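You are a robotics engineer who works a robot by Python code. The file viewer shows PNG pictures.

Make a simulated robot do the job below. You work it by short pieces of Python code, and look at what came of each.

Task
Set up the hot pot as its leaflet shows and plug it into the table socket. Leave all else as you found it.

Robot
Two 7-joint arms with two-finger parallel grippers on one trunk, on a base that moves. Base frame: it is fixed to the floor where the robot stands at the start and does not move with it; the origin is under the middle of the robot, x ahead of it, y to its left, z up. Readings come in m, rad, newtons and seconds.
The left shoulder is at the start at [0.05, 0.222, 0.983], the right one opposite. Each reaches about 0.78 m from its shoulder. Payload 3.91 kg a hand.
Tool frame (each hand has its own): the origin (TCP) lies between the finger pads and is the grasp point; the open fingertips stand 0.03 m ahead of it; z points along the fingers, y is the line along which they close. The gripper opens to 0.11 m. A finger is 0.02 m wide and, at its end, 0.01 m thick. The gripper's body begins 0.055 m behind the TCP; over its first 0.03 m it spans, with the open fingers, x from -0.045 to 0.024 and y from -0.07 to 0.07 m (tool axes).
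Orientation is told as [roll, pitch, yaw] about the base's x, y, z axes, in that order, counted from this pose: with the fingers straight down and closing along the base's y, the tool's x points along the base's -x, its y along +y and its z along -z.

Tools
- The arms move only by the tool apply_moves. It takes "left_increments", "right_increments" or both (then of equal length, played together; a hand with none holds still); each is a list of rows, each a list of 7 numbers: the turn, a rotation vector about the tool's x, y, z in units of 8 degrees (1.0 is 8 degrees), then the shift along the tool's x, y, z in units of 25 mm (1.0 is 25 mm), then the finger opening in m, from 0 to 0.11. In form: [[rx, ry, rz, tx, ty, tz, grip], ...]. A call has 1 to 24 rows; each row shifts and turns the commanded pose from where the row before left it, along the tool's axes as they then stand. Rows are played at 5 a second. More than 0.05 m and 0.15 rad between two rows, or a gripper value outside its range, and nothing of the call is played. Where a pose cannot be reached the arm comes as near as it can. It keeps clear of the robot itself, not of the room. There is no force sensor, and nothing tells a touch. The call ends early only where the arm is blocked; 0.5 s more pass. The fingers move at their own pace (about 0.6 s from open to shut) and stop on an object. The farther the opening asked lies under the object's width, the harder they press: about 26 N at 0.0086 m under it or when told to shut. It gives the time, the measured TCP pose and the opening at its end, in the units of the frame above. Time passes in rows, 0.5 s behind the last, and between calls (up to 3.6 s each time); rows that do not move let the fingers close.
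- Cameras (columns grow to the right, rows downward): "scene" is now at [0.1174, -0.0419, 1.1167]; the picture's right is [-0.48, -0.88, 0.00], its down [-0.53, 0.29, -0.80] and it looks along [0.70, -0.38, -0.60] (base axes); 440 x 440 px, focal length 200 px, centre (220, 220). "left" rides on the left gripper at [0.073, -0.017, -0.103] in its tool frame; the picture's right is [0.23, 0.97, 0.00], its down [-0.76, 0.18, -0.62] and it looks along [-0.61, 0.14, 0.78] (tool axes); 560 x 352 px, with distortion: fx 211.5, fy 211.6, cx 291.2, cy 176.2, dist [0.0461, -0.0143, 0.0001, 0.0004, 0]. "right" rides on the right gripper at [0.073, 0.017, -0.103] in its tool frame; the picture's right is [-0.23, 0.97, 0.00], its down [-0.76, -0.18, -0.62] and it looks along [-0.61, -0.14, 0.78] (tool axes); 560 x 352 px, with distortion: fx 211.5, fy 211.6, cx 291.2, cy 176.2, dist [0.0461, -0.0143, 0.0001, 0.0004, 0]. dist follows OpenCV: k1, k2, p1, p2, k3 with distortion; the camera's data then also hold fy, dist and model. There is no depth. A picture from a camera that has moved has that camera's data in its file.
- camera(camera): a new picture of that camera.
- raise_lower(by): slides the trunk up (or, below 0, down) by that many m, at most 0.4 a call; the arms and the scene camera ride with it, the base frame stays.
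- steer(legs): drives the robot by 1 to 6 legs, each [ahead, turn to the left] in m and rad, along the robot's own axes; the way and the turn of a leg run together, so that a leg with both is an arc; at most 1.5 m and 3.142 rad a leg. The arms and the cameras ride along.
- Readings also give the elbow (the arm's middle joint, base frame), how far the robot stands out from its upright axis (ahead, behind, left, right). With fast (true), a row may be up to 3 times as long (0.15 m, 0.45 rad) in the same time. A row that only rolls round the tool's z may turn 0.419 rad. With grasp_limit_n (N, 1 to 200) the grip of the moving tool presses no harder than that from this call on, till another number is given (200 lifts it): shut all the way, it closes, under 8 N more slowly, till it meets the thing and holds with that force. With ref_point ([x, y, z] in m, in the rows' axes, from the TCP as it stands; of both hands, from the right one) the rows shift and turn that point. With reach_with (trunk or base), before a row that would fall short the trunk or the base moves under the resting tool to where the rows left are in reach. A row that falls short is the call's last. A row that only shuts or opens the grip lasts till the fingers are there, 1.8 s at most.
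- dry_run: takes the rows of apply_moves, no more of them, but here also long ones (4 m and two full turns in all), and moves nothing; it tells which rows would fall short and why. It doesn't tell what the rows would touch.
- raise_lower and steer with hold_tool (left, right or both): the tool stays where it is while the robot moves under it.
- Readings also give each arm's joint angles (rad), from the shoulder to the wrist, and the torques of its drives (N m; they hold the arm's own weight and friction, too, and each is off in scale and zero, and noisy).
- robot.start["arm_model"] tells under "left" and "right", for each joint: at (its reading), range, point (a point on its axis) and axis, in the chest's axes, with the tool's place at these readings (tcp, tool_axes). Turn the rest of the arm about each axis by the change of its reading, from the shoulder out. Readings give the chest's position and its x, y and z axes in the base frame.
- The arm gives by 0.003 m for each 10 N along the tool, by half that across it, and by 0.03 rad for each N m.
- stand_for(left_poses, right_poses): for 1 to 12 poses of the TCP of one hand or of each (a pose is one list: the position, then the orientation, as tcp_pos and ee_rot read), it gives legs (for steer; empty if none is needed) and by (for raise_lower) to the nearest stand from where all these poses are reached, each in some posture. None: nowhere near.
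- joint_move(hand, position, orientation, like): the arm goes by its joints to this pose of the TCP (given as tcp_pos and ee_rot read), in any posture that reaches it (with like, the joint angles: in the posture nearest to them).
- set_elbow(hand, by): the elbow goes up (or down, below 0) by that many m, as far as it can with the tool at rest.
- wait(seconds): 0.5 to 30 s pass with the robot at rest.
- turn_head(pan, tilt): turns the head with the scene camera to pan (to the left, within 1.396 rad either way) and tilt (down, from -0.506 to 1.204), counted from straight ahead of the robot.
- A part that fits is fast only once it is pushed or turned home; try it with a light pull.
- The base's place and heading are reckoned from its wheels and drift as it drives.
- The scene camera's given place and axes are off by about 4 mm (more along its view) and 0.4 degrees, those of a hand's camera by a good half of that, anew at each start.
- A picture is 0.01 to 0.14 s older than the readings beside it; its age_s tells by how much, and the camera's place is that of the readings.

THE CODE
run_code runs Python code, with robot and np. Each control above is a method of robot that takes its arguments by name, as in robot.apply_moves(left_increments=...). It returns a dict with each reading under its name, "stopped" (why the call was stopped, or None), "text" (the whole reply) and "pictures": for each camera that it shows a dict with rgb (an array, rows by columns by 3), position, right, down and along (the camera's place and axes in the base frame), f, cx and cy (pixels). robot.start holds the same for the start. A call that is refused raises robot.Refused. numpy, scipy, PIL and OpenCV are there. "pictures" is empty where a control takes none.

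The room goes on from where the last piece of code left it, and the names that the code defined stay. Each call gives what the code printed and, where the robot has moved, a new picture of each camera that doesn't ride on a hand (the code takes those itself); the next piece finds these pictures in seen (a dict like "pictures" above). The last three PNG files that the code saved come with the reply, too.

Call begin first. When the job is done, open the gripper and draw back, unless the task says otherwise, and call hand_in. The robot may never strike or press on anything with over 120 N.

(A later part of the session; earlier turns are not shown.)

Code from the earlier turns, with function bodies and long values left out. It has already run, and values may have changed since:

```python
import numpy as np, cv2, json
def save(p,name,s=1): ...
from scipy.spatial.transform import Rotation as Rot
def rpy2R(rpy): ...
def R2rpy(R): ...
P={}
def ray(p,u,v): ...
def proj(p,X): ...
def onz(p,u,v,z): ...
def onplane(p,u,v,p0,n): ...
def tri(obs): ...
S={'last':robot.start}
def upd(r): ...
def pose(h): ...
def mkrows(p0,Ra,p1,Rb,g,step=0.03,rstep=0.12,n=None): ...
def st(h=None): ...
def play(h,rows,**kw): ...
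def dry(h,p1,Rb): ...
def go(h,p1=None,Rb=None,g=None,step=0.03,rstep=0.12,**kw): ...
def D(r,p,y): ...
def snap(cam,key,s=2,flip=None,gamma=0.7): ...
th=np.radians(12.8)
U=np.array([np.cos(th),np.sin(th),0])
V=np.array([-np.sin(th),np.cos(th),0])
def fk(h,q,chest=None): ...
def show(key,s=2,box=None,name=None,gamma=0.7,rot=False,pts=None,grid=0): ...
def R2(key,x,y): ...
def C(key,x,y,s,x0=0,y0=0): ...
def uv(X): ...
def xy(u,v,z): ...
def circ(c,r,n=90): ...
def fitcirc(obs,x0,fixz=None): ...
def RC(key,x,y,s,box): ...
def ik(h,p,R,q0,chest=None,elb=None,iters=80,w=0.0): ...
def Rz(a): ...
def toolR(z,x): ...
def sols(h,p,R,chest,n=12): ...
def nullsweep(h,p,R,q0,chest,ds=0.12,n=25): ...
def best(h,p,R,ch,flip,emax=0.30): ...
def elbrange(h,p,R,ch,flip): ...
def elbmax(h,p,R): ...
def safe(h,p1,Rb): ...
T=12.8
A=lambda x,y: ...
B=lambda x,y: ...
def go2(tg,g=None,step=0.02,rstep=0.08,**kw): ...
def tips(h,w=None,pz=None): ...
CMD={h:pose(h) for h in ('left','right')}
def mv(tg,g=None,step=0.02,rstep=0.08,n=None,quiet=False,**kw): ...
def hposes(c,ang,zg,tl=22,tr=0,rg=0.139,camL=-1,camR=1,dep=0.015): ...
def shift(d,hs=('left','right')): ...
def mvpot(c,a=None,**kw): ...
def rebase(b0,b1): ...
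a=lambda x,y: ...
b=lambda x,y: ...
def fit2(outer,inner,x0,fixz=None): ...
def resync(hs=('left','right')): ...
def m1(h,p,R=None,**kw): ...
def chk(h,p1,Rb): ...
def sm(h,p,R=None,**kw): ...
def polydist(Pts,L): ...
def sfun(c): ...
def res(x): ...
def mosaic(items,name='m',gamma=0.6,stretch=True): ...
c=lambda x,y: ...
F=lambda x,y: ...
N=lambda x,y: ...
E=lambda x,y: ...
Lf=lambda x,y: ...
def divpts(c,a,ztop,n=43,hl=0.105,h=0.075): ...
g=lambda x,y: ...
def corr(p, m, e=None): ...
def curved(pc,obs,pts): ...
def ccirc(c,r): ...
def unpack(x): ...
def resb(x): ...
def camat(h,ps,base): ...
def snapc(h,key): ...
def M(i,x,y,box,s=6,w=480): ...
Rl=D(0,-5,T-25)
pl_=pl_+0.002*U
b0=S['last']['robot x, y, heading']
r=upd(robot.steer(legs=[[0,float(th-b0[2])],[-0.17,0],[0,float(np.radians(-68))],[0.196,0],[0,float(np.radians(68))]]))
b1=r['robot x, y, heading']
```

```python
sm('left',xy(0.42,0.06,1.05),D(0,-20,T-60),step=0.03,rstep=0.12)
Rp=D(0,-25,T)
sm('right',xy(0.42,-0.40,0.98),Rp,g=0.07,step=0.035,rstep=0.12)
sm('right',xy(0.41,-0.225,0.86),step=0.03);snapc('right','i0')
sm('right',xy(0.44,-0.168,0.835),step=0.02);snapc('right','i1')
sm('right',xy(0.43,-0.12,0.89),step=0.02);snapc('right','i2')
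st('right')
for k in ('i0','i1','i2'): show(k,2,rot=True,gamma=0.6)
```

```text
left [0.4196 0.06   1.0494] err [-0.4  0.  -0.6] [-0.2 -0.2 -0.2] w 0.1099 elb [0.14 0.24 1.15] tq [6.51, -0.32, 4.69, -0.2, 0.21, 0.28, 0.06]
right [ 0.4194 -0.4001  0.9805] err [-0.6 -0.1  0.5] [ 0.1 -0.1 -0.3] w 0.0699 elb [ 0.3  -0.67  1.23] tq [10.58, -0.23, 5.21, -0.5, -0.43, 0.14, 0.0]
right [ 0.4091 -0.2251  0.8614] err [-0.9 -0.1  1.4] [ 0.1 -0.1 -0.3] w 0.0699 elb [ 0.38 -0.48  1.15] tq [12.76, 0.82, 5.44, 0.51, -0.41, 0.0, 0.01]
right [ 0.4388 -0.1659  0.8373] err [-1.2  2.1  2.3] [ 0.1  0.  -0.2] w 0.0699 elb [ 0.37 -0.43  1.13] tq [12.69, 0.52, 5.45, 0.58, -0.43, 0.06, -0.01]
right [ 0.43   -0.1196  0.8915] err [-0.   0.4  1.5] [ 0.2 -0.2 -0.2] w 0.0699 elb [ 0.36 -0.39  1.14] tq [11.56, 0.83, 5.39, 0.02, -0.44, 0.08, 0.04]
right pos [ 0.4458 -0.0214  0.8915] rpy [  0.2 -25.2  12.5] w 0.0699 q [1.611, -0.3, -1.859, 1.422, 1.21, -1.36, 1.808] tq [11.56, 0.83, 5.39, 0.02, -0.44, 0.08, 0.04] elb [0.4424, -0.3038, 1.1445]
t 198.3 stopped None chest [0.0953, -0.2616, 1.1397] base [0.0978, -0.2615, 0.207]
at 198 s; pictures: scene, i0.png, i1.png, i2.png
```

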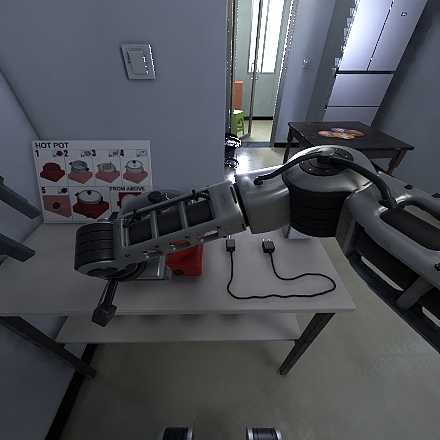

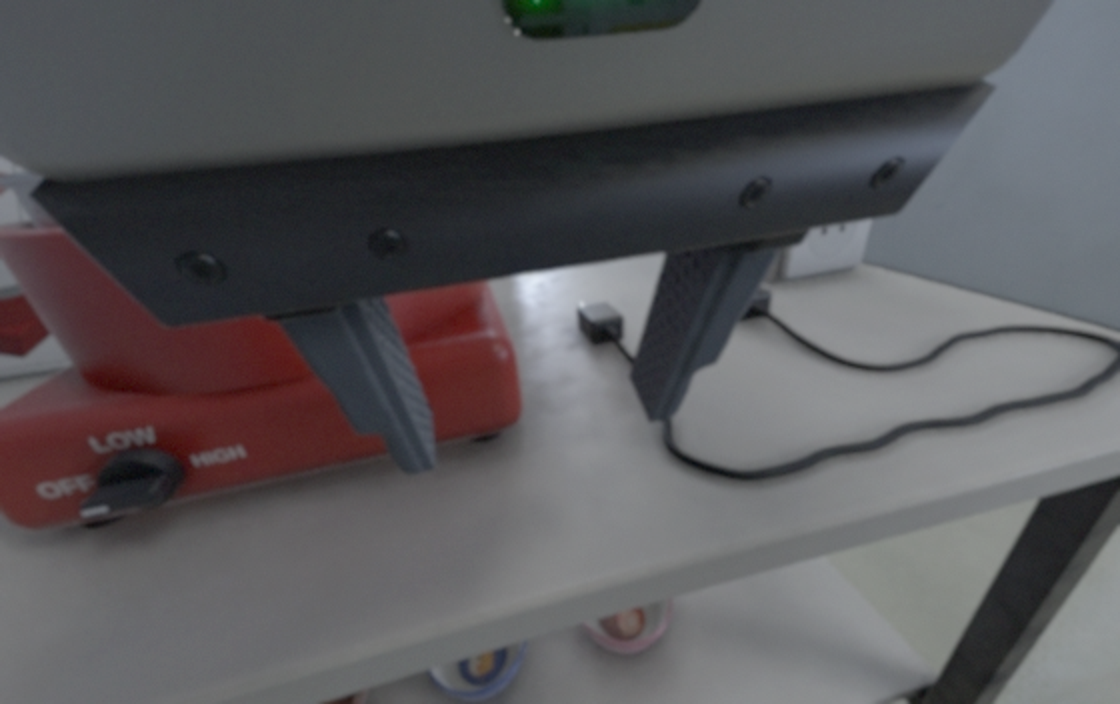

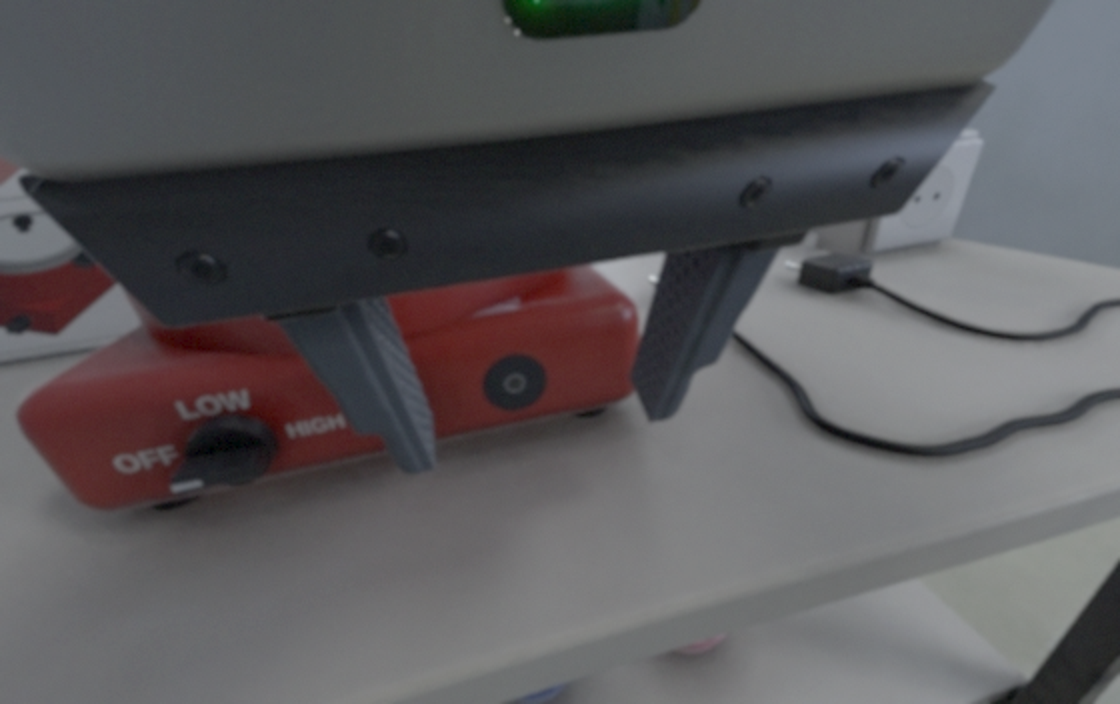

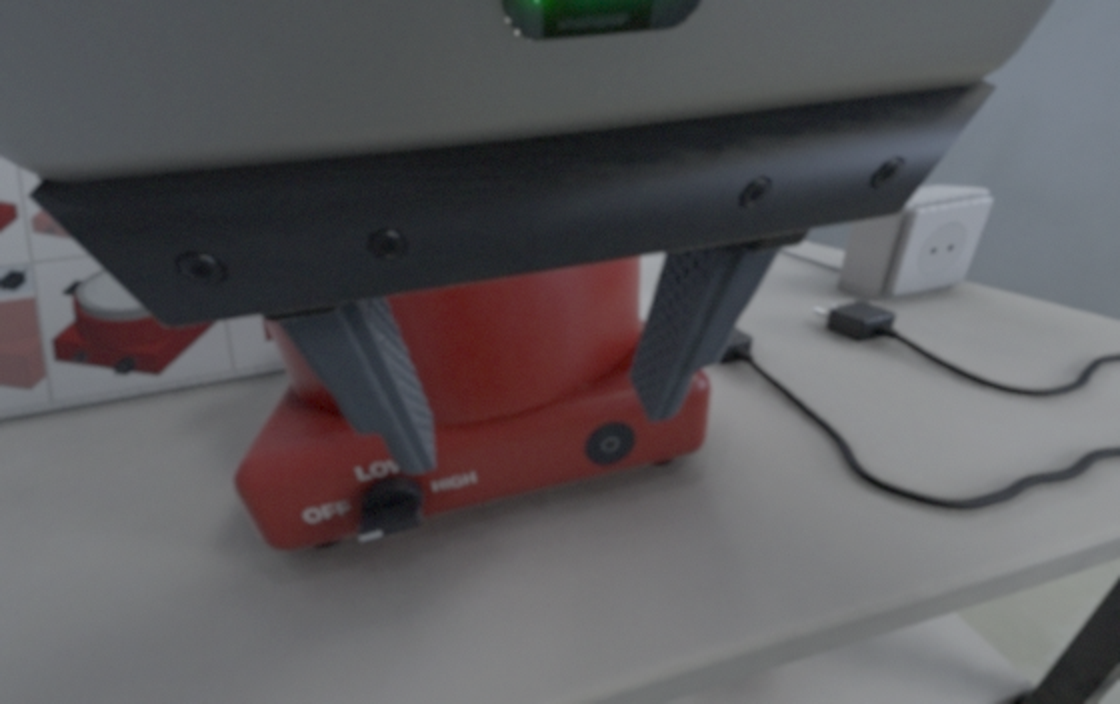

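```python
sm('right',xy(0.45,-0.19,0.815),step=0.02);snapc('right','i3')
sm('right',xy(0.43,-0.24,0.88),step=0.025)
sm('right',xy(0.56,-0.38,0.88),step=0.03);snapc('right','c0')
sm('right',xy(0.59,-0.30,0.85),step=0.025);snapc('right','c1')
sm('right',xy(0.62,-0.335,0.83),step=0.02);snapc('right','c2')
mosaic([('i1',(280,140,325,180),10,None),('i2',(235,112,280,152),10,None),('i3',(305,150,355,195),9,None)],'a')
show('c0',2,rot=True,gamma=0.6,name='b')
mosaic([('c1',(200,100,310,190),6,None),('c2',(230,80,340,190),6,None)],'c')
```

```text
right [ 0.4501 -0.1915  0.8158] err [ 0.1 -1.5  0.8] [ 0.3 -0.1 -0.2] w 0.0699 elb [ 0.38 -0.45  1.11] tq [13.53, 0.24, 5.53, 0.35, -0.23, -0.1, -0.1]
right [ 0.4319 -0.2399  0.8807] err [1.9 0.1 0.7] [ 0.3 -0.1 -0.2] w 0.0699 elb [ 0.38 -0.51  1.16] tq [12.35, 0.14, 5.57, -0.28, -0.38, -0.06, 0.01]
right [ 0.5583 -0.3793  0.8791] err [-1.7  0.7 -0.9] [ 0.2  0.1 -0.2] w 0.0699 elb [ 0.36 -0.62  1.16] tq [14.44, 0.47, 5.91, -0.28, -0.41, 0.07, 0.01]
right [ 0.5879 -0.2997  0.8493] err [-2.1  0.3 -0.7] [ 0.1  0.  -0.3] w 0.0699 elb [ 0.38 -0.53  1.13] tq [15.27, 0.23, 5.49, -0.08, -0.44, 0.25, 0.03]
right [ 0.6178 -0.3356  0.8296] err [-2.2 -0.6 -0.4] [ 0.2 -0.1 -0.1] w 0.0699 elb [ 0.38 -0.54  1.12] tq [15.87, 0.66, 5.06, -0.43, -0.37, 0.27, 0.02]
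at 205 s; pictures: scene, a.png, b.png, c.png
```

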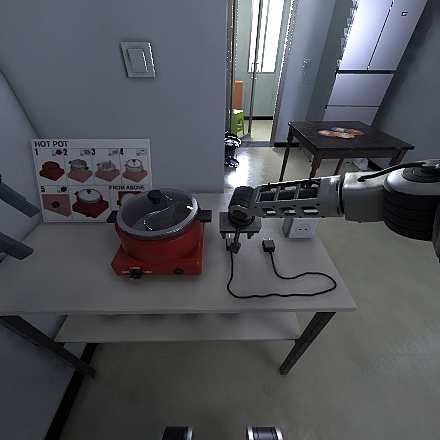

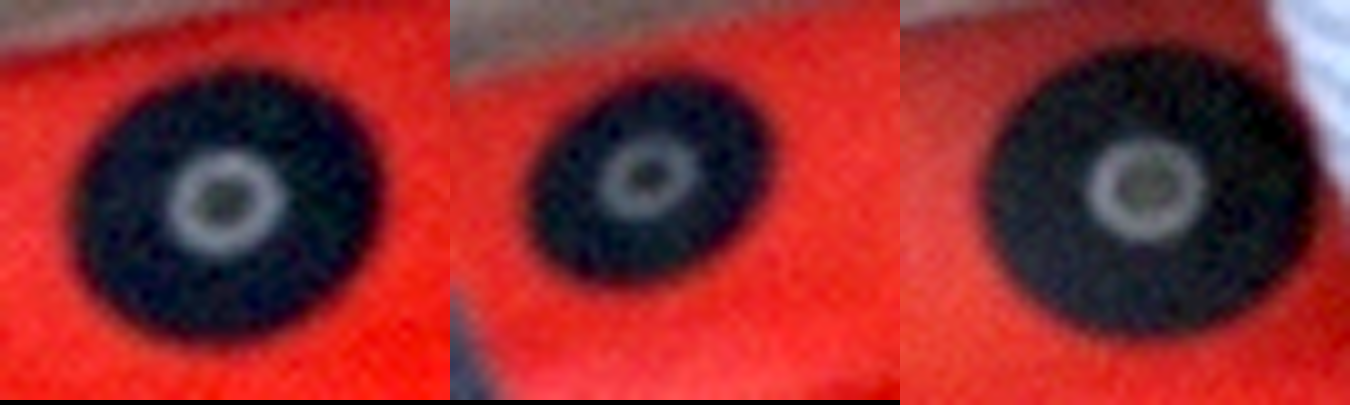

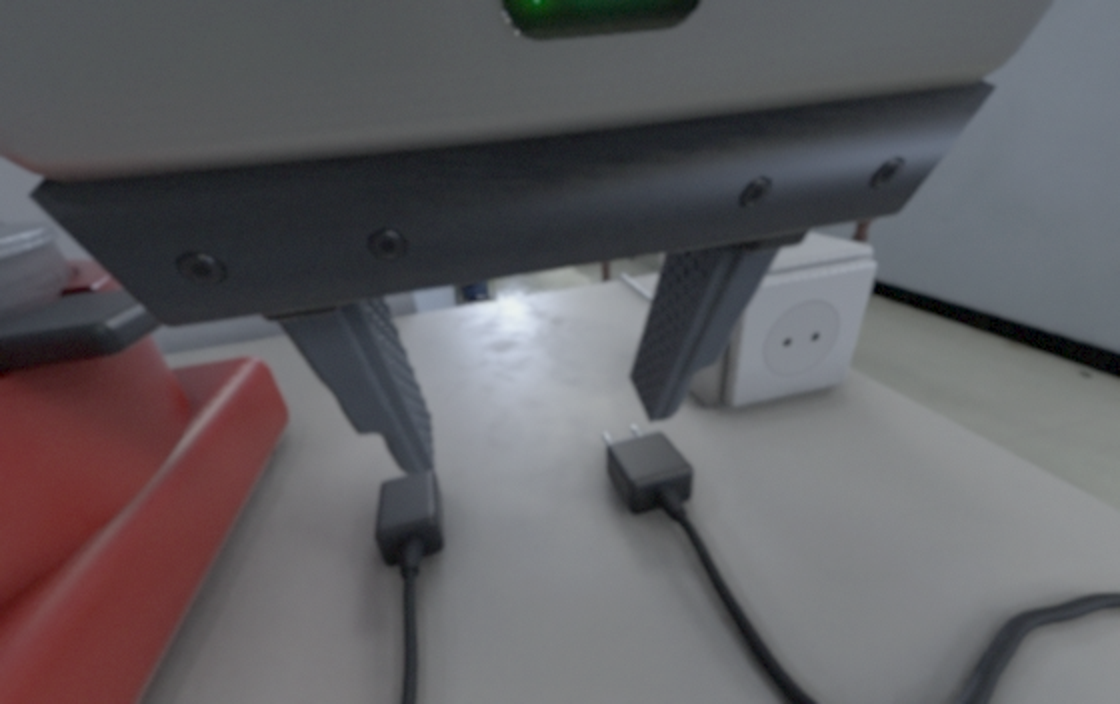

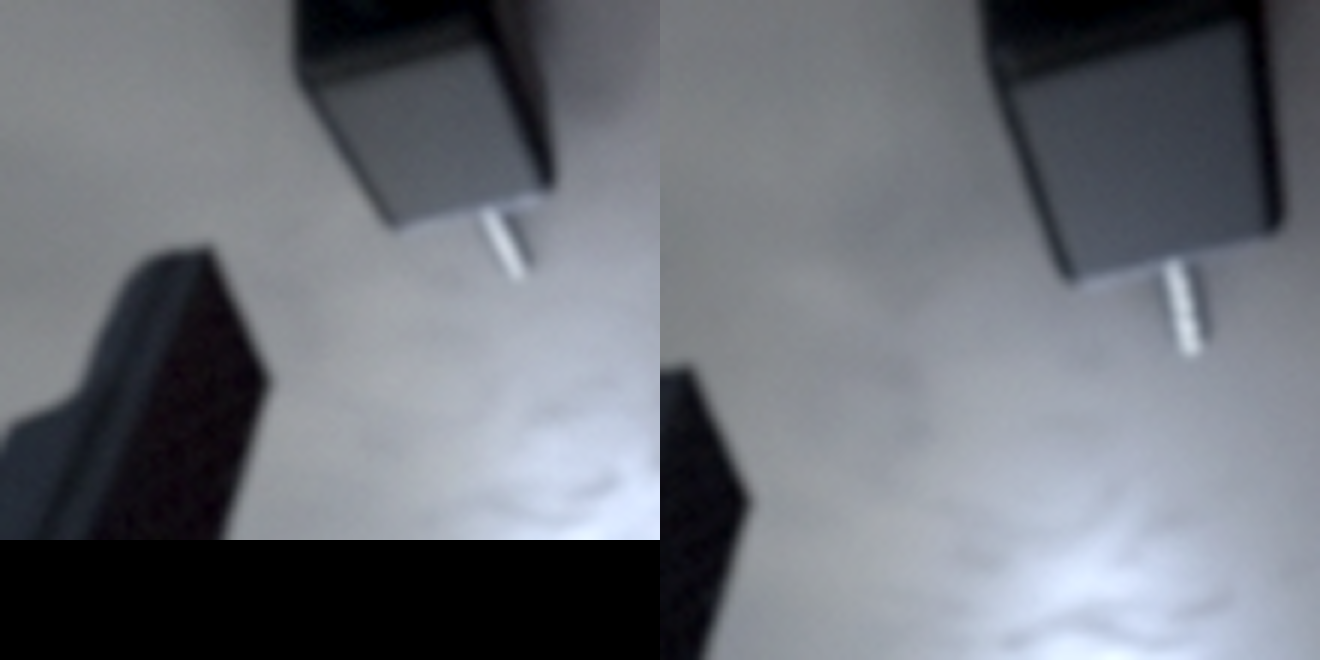

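```python
sm('right',xy(0.645,-0.35,0.85),step=0.02);snapc('right','c3')
mosaic([('c0',(325,55,385,135),8,None),('c1',(235,75,305,155),8,None)],'a')
mosaic([('c2',(265,50,345,150),8,None),('c3',(285,0,365,100),8,None)],'b')
X,e=tri([C('i1',226,203,10,280,140),C('i2',647-450,177,10,235,112),C('i3',1146-900,188,9,305,150)]);print('inlet',uv(X),e);inlet=X
X,e=tri([C('i1m',226,203,10,280,140),C('i2m',647-450,177,10,235,112),C('i3m',1146-900,188,9,305,150)]);print('inlet meas',uv(X),e)
for n,o in dict(O=[R2('i0',48,491),R2('i1',125,464),R2('i2',313,516)],HIGH=[R2('i0',218,456),R2('i1',315,426),R2('i2',454,482)]).items():
    X,e=tri(o);print(n,uv(X),e)
print([(inlet-P[k]['position'])@P[k]['along']/211.5*w for k,w in (('i1',6.0),('i1',12.0),('i1',32))])
```

```text
right [ 0.6419 -0.3515  0.8488] err [-3.1 -1.5 -1.2] [ 0.1 -0.1 -0.1] w 0.0699 elb [ 0.38 -0.55  1.12] tq [16.89, 0.29, 5.05, -0.24, -0.33, 0.29, 0.02]
inlet [ 0.4909 -0.1649  0.8016] [0.0005, 0.0002, 0.0004]
inlet meas [ 0.489  -0.1639  0.8032] [0.0011, 0.0003, 0.001]
O [ 0.4897 -0.0141  0.7998] [0.0006, 0.0007, 0.0002]
HIGH [ 0.4916 -0.0809  0.7992] [0.0004, 0.0006, 0.0002]
[np.float64(0.005296298057564576), np.float64(0.010592596115129152), np.float64(0.028246922973677736)]
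at 206 s; pictures: scene, a.png, b.png
```

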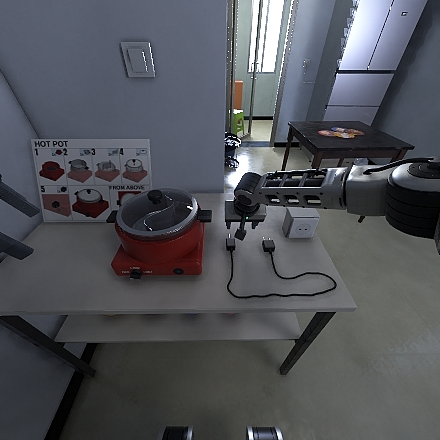

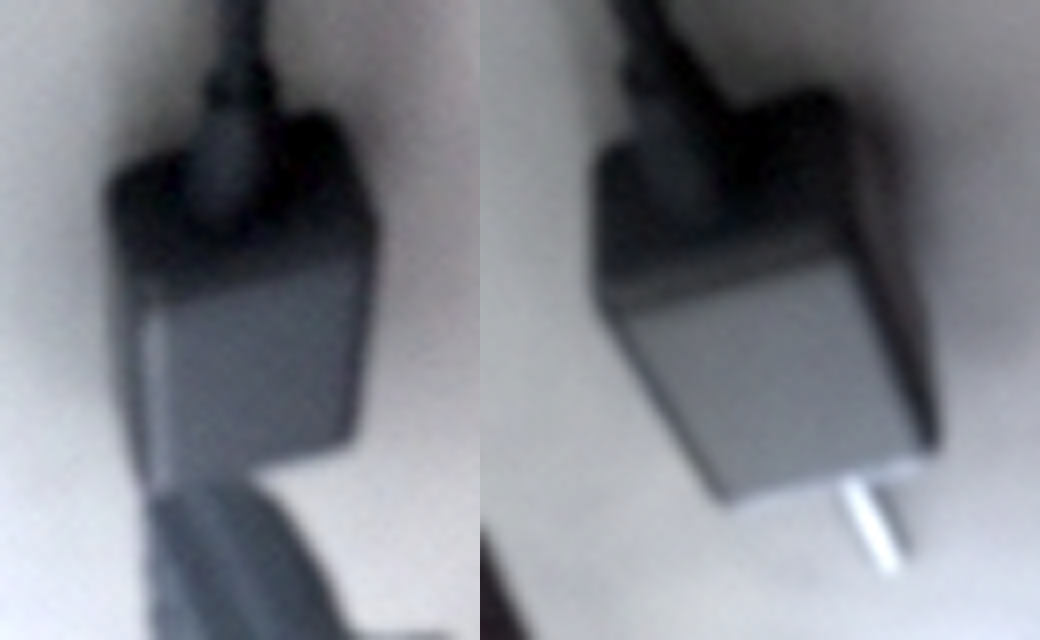

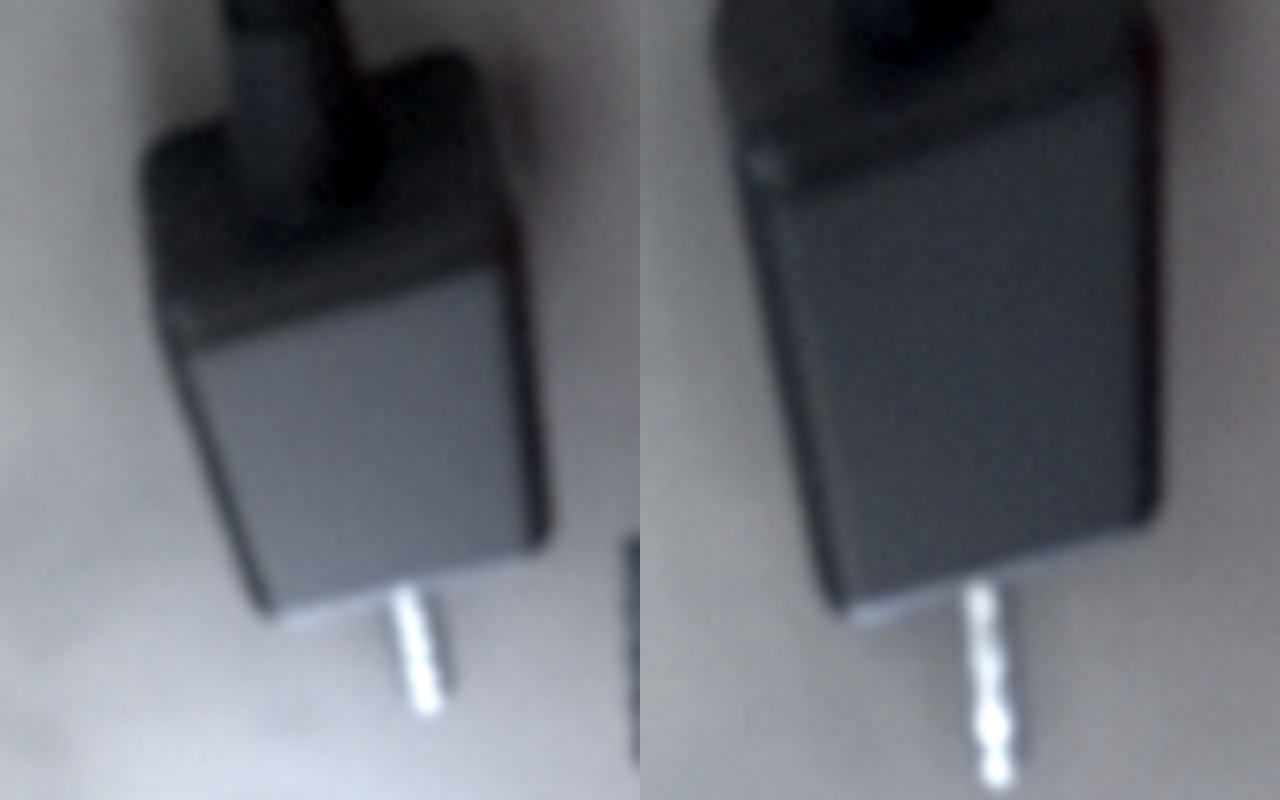

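```python
c0=lambda x,y:C('c0',x,y,8,325,55);c1=lambda x,y:C('c1',x-480,y,8,235,75);c2=lambda x,y:C('c2',x,y,8,265,50);c3=lambda x,y:C('c3',x-640,y,8,285,0)
K={}
for n,o in dict(rr=[c0(140,305),c1(620,318),c2(180,350),c3(775,200)],rl=[c0(368,258),c1(850,255),c2(508,262),c3(1148,85)],fr=[c1(725,503),c2(268,618),c3(843,618)],fl=[c0(355,445),c1(935,455),c2(545,548),c3(1155,525)],tip=[c1(897,570),c2(430,712),c3(998,783)],br=[c0(108,180),c1(595,158),c2(143,150)],bl=[c0(335,112),c1(835,88),c2(470,52)]).items():
    X,e=tri(o);K[n]=X;print(n,uv(X),e)
ctr=(K['rr']+K['rl']+K['fr']+K['fl'])/4;ax=(K['fr']+K['fl']-K['rr']-K['rl'])/2
print(uv(ctr),uv(ax),np.degrees(np.arctan2(ax@V,ax@U)),np.degrees(np.arctan2((K['tip']-ctr)@V,(K['tip']-ctr)@U)))
```

```text
rr [ 0.6057 -0.3301  0.7852] [0.0006, 0.0004, 0.0002, 0.0006]
rl [ 0.6042 -0.3048  0.7866] [0.0005, 0.0006, 0.0003, 0.0003]
fr [ 0.6389 -0.3292  0.7856] [0.0004, 0.0001, 0.0003]
fl [ 0.6362 -0.3029  0.787 ] [0.0004, 0.0004, 0.0001, 0.0005]
tip [ 0.6713 -0.3152  0.7766] [0.0002, 0.0004, 0.0004]
br [ 0.6018 -0.3309  0.7671] [0.0003, 0.0001, 0.0001]
bl [ 0.6006 -0.3043  0.767 ] [0.0001, 0.0002, 0.0002]
[ 0.6213 -0.3168  0.7861] [0.0326 0.0014 0.0004] 2.4382762568619962 1.8317680702290333
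at 206 s; pictures: none, as the robot has not moved
```

```python
Rc_=D(0,-25,T+2.0);pgc=xy(0.6075,-0.3172,0.7995)
m1('right',pgc+xy(-0.012,0,0.035),Rc_,g=0.05,step=0.02)
m1('right',pgc,Rc_,step=0.008)
snapc('right','c4');show('c4',7,box=(215,70,375,200),name='a',gamma=0.55,pts=np.r_[list(K.values()),tips('right',pz=CMD['right'])])
```

```text
right [ 0.5933 -0.3166  0.8325] err [-2.2  0.6 -2. ] [ 0.2 -0.2 -0.3] w 0.05 elb [ 0.37 -0.55  1.12] tq [15.2, -0.33, 5.61, -0.49, -0.18, 0.13, -0.08]
right [ 0.6062 -0.3181  0.7979] err [-1.3 -0.9 -1.6] [ 0.1 -0.1 -0.3] w 0.05 elb [ 0.38 -0.53  1.1 ] tq [16.23, -0.64, 5.47, -0.35, -0.18, 0.26, -0.08]
at 209 s; pictures: scene, a.png
```

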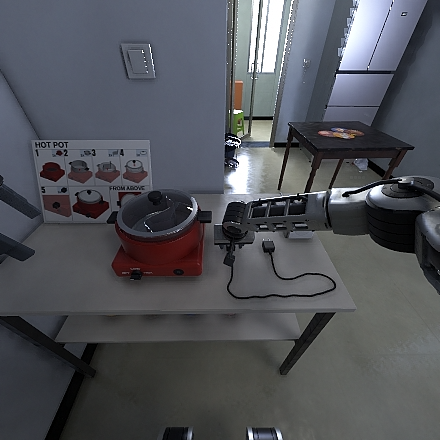

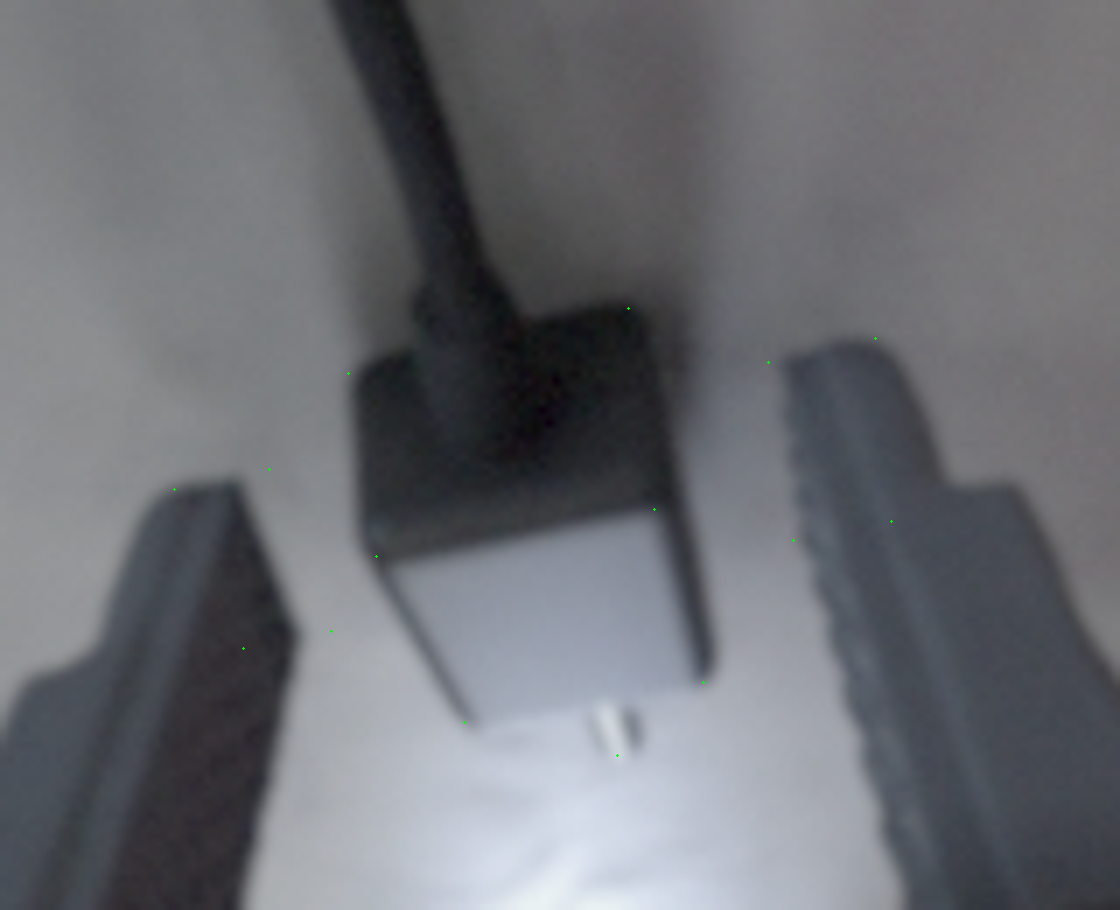

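```python
pgc=pgc+0.0012*V
m1('right',pgc,Rc_)
m1('right',pgc,Rc_,g=0.0,n=1)
snapc('right','c5')
m1('right',pgc+xy(-0.01,0,0.035),Rc_,step=0.008)
snapc('right','c6')
Kt={n:Rc_.T@(X-pgc) for n,X in K.items()}
def held(Kt,h='right'): return np.array([CMD[h][0]+CMD[h][1]@x for x in Kt.values()])
mosaic([('c5',(245,100,335,190),7,list(K.values())),('c6',(245,100,335,190),7,held(Kt))],'a')
```

```text
right [ 0.6052 -0.3169  0.7986] err [-2.3 -0.9 -0.9] [ 0.2 -0.2 -0.3] w 0.05 elb [ 0.37 -0.53  1.1 ] tq [15.56, -0.02, 5.09, -0.3, -0.31, 0.08, -0.02]
right [ 0.6052 -0.317   0.7986] err [-2.3 -1.  -0.9] [ 0.1 -0.1 -0.3] w 0.0292 elb [ 0.37 -0.53  1.1 ] tq [15.96, 0.07, 5.1, 0.06, -0.27, 0.22, -0.01]
right [ 0.5964 -0.3172  0.8347] err [-1.1 -1.2  0.2] [ 0.2 -0.2 -0.4] w 0.0292 elb [ 0.37 -0.54  1.12] tq [16.18, -0.32, 5.89, -0.44, -0.24, 0.16, -0.1]
at 212 s; pictures: scene, a.png
```

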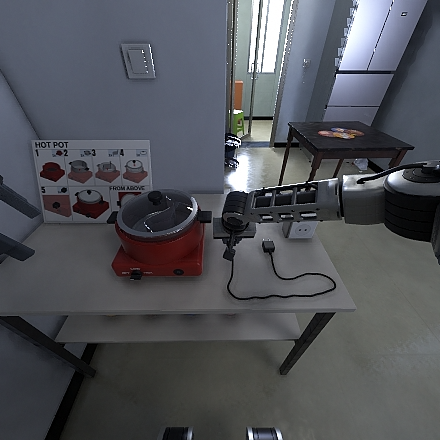

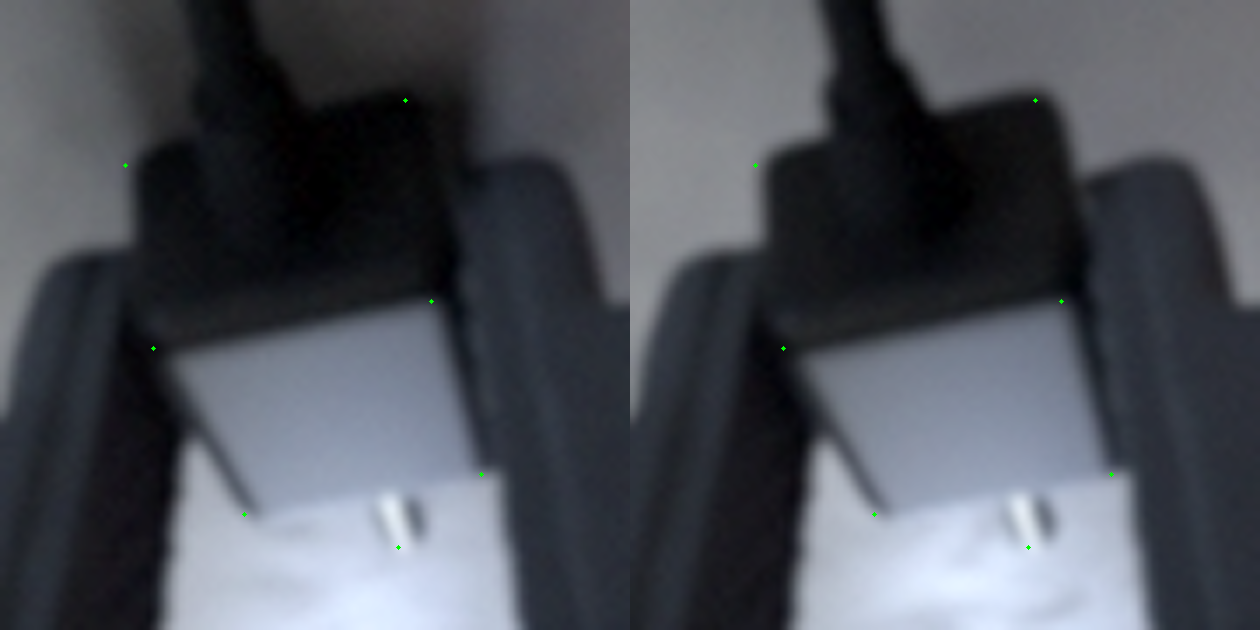

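```python
m1('right',xy(0.55,-0.33,0.84),Rc_,step=0.012)
m1('right',xy(0.50,-0.32,0.88),Rc_,step=0.015)
P['s29']=robot.camera(camera='scene')['pictures']['scene']
mosaic([('s28',(100,180,220,290),6,None),('s29',(100,180,220,290),6,None)],'a',stretch=False)
show('s29',4,box=(100,160,380,340),name='b')
```

```text
right [ 0.5492 -0.3303  0.8399] err [-0.8 -0.3 -0.1] [ 0.1  0.2 -0.2] w 0.0292 elb [ 0.37 -0.57  1.13] tq [14.58, -0.06, 5.64, 0.07, -0.29, 0.14, -0.11]
right [ 0.4985 -0.3214  0.8803] err [-1.5 -1.4  0.3] [ 0.2  0.3 -0.2] w 0.0292 elb [ 0.36 -0.59  1.16] tq [14.27, 0.7, 6.17, 0.2, -0.27, 0.03, -0.08]
at 215 s; pictures: scene, a.png, b.png
```

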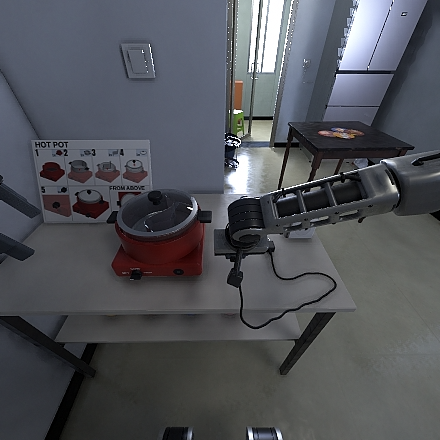

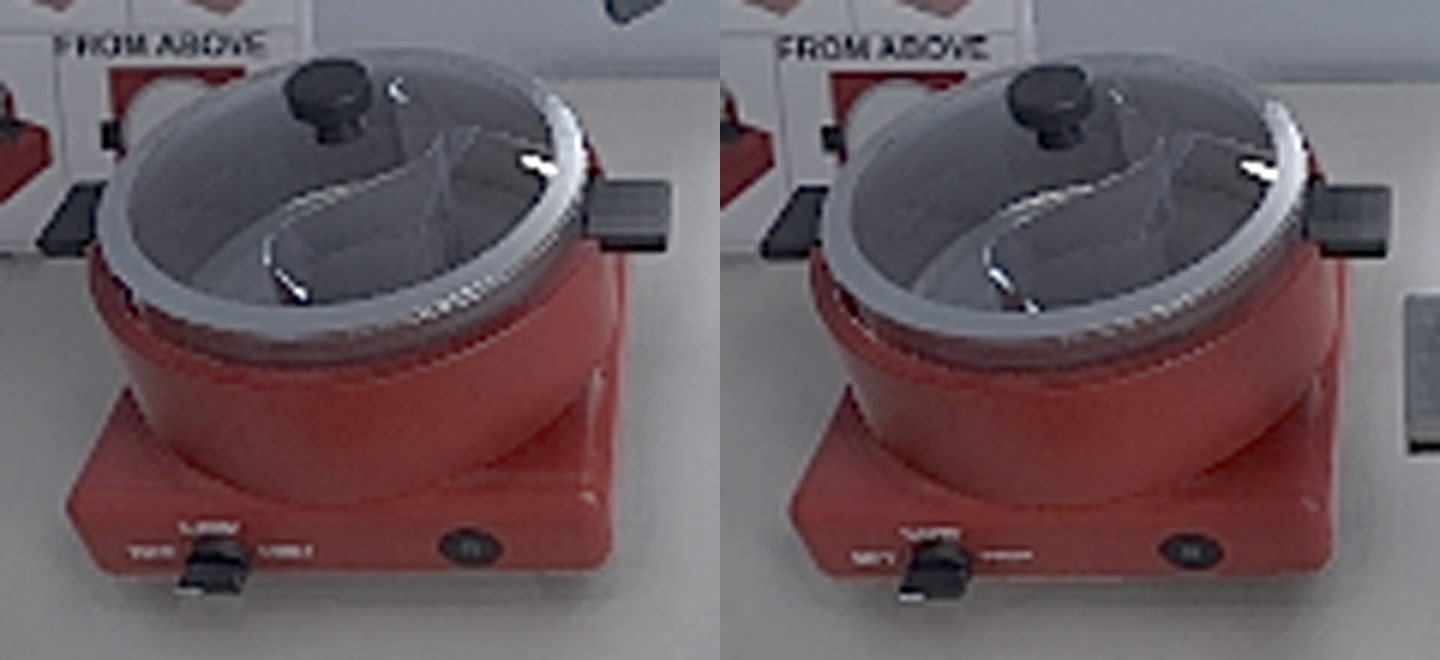

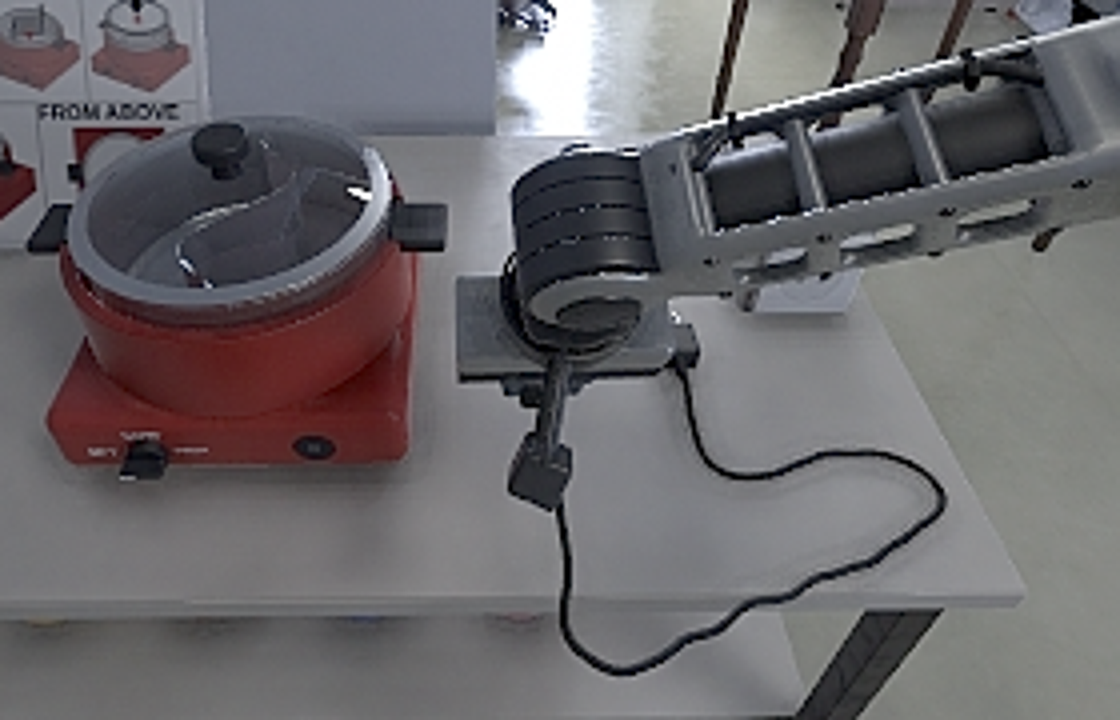

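```python
Kt['tip']=Kt['tip']+np.array([0,0.0005,0])
Rj=D(0,-25,T+0.7);aj=Rz(np.radians(0.7))@U
def tipto(X,R,tipv,**kw): return m1('right',X-R@tipv,R,**kw)
print(uv(inlet-Rj@Kt['tip']))
sm('right',xy(0.41,-0.28,0.87),Rj,step=0.015)
sm('right',xy(0.40,-0.19,0.85),Rj,step=0.015)
tipto(inlet-0.015*aj,Rj,Kt['tip'],step=0.01)
snapc('right','c7')
show('c7',7,box=(215,70,375,210),name='a',gamma=0.55,pts=np.r_[held(Kt),[inlet]])
P['s30']=robot.camera(camera='scene')['pictures']['scene'];show('s30',4,box=(100,160,380,380),name='b')
```

```text
[ 0.427  -0.1648  0.8245]
right [ 0.4077 -0.2801  0.8699] err [-2.3 -0.1 -0.1] [ 0.2 -0.1 -0.3] w 0.0292 elb [ 0.38 -0.54  1.15] tq [12.01, -0.01, 5.79, 0.85, -0.37, -0.13, 0.0]
right [ 0.3997 -0.1922  0.8507] err [-0.3 -2.2  0.7] [ 0.2 -0.1 -0.3] w 0.0292 elb [ 0.38 -0.45  1.13] tq [11.54, 0.51, 5.72, 0.61, -0.45, -0.01, 0.0]
right [ 0.411  -0.1659  0.8237] err [-1.1 -0.9 -0.8] [ 0.   0.  -0.2] w 0.0292 elb [ 0.37 -0.43  1.11] tq [11.99, 0.15, 5.73, 0.78, -0.4, 0.0, 0.01]
at 220 s; pictures: scene, a.png, b.png
```

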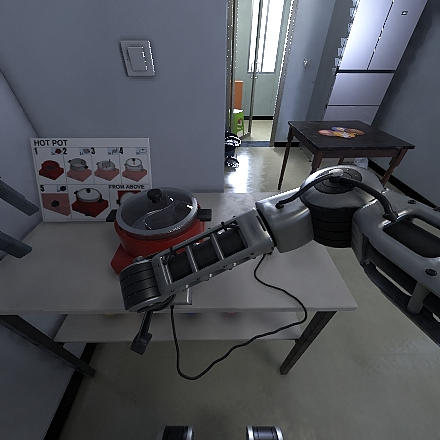

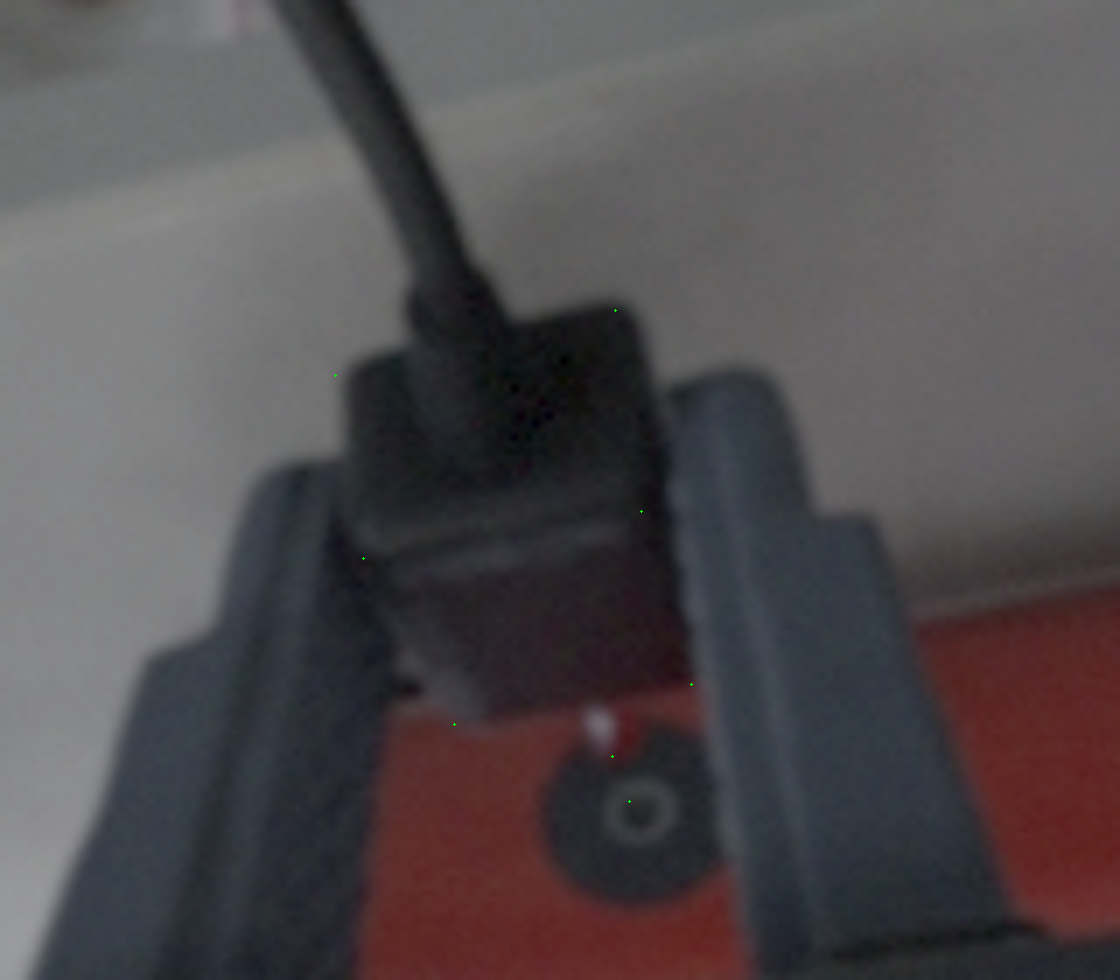

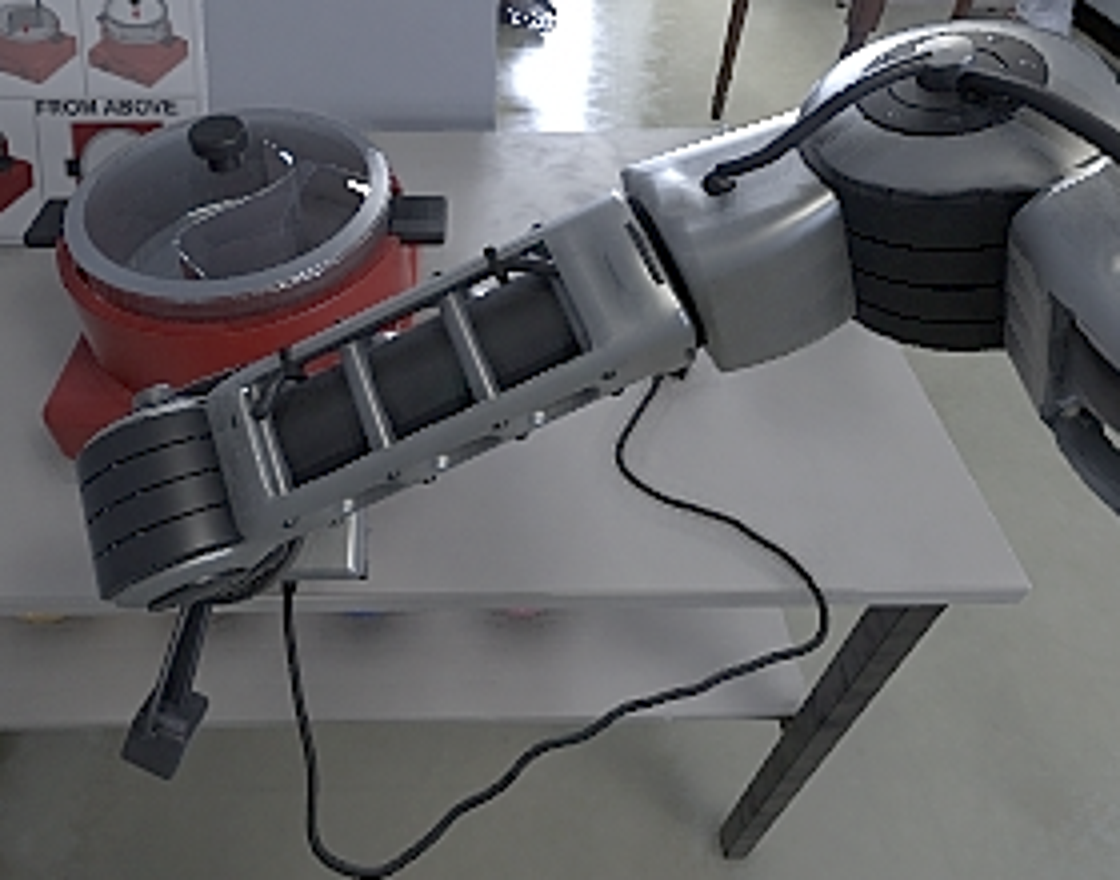

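```python
hole=onplane(P['c7'],640/7+215,812/7+70,inlet,aj);print(uv(hole))
tipv=Kt['tip']+Rc_.T@np.array([0,0,-0.001])
tipto(hole-0.004*aj,Rj,tipv,step=0.004)
snapc('right','c8')
mosaic([('c7',(280,160,335,210),12,[hole]),('c8',(280,155,335,205),12,[hole,CMD['right'][0]+Rj@tipv])],'a')
```

```text
[ 0.4908 -0.1636  0.8035]
right [ 0.422  -0.1652  0.8267] err [-1.  -1.7 -0.7] [ 0.1  0.1 -0.3] w 0.0292 elb [ 0.37 -0.43  1.11] tq [11.82, -0.44, 5.84, 0.87, -0.35, 0.03, 0.02]
at 220 s; pictures: scene, a.png
```

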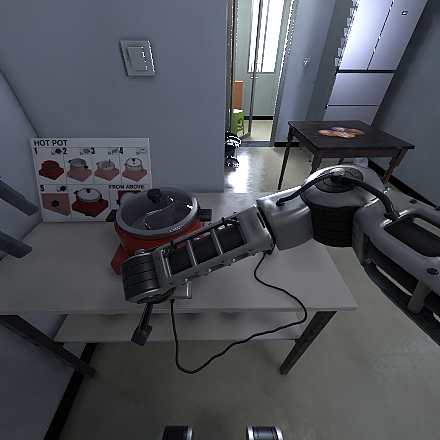

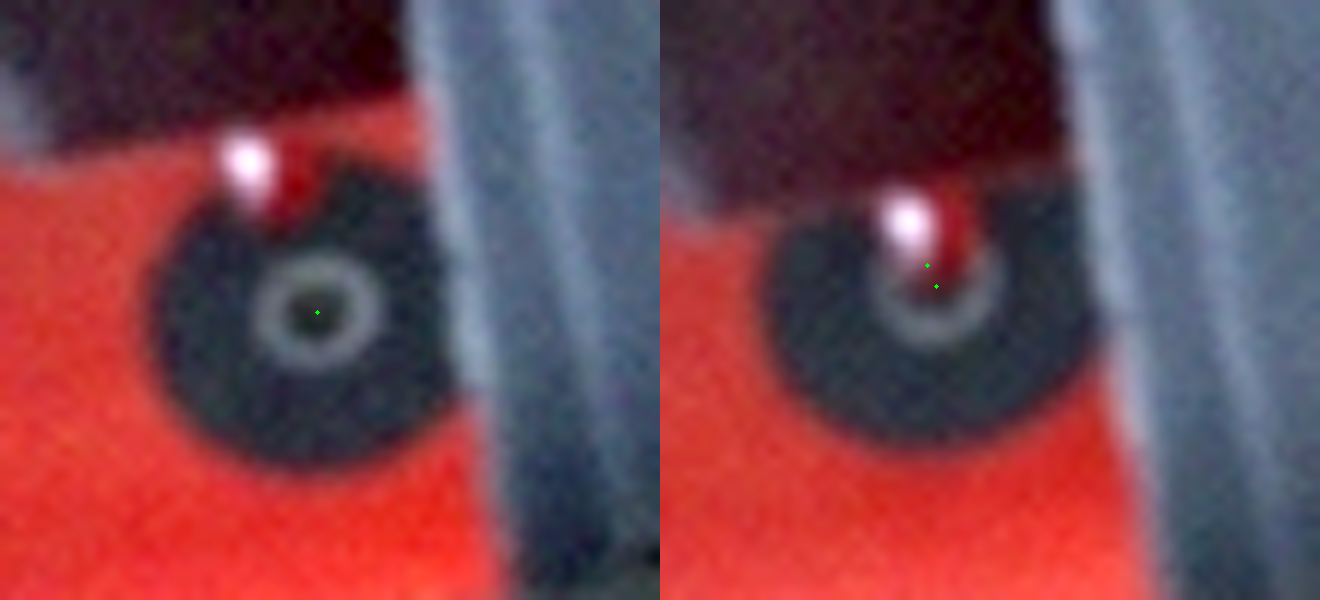

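```python
def tq(h,n=3):
    ts=[S['last'][h+'_joint torques']]
    for i in range(n-1): ts.append(upd(robot.wait(seconds=0.5))[h+'_joint torques'])
    return np.mean(ts,0)
def force(h,t,t0,X):
    _,_,pts,ax=fk(h,S['last'][h+'_joint angles']);Jv=np.cross(ax,X-pts);w=1/np.array([.45,.45,.3,.4,.12,.12,.08])
    Am=np.vstack([np.hstack([Jv,ax])*w[:,None],np.hstack([np.zeros((3,3)),np.eye(3)/0.15])]);b=np.r_[(t-t0)*w,0,0,0]
    x=np.linalg.lstsq(Am,b,rcond=None)[0];return uv(x[:3]).round(1)
hole=hole-0.0008*V
tipto(hole-0.003*aj,Rj,tipv);t0_=tq('right',4);print(t0_)
def push(h,X0,a,R,tv,ds,fmax=8):
    for d_ in ds:
        tipto(X0+d_*a,R,tv,step=0.003,quiet=True);t=tq(h,2);p,Rm=pose(h)
        F_=force(h,t,t0_,p+Rm@tv);print('d %.1f'%(d_*1e3),'err',(uv(p-CMD[h][0])*1e3).round(1),np.degrees(Rot.from_matrix(Rm@R.T).as_rotvec()).round(1),'F',F_)
        if np.linalg.norm(F_)>fmax: break
    return d_
d_=push('right',hole,aj,Rj,tipv,[0.0,0.002,0.004,0.006,0.009])
snapc('right','c9')
mosaic([('c8',(280,150,335,200),12,[hole]),('c9',(280,150,335,200),12,[hole])],'a')
```

```text
right [ 0.4217 -0.165   0.8266] err [-2.3 -0.7 -0.8] [ 0.1 -0.1 -0.3] w 0.0292 elb [ 0.37 -0.43  1.11] tq [12.02, 0.05, 5.95, -0.05, -0.32, 0.01, -0.09]
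[12.2875  0.035   5.9     0.52   -0.3525 -0.0275 -0.0425]
d 0.0 err [-3.  -1.3 -0.8] [ 0.2  0.  -0.3] F [ 0.2 -0.  -0.1]
d 2.0 err [-2.5 -0.4 -0.9] [ 0.2  0.  -0.3] F [0.2 0.2 0.1]
d 4.0 err [-2.  -0.3  0.9] [ 0.1 -0.1 -0.3] F [-0.1  0.1  0. ]
d 6.0 err [-2.5 -0.6 -1.5] [ 0.2  0.1 -0.3] F [ 0.1  0.1 -0.2]
d 9.0 err [-4.  -0.7 -1.4] [ 0.2  0.1 -0.3] F [1.4 0.5 0.5]
at 227 s; pictures: scene, a.png
```

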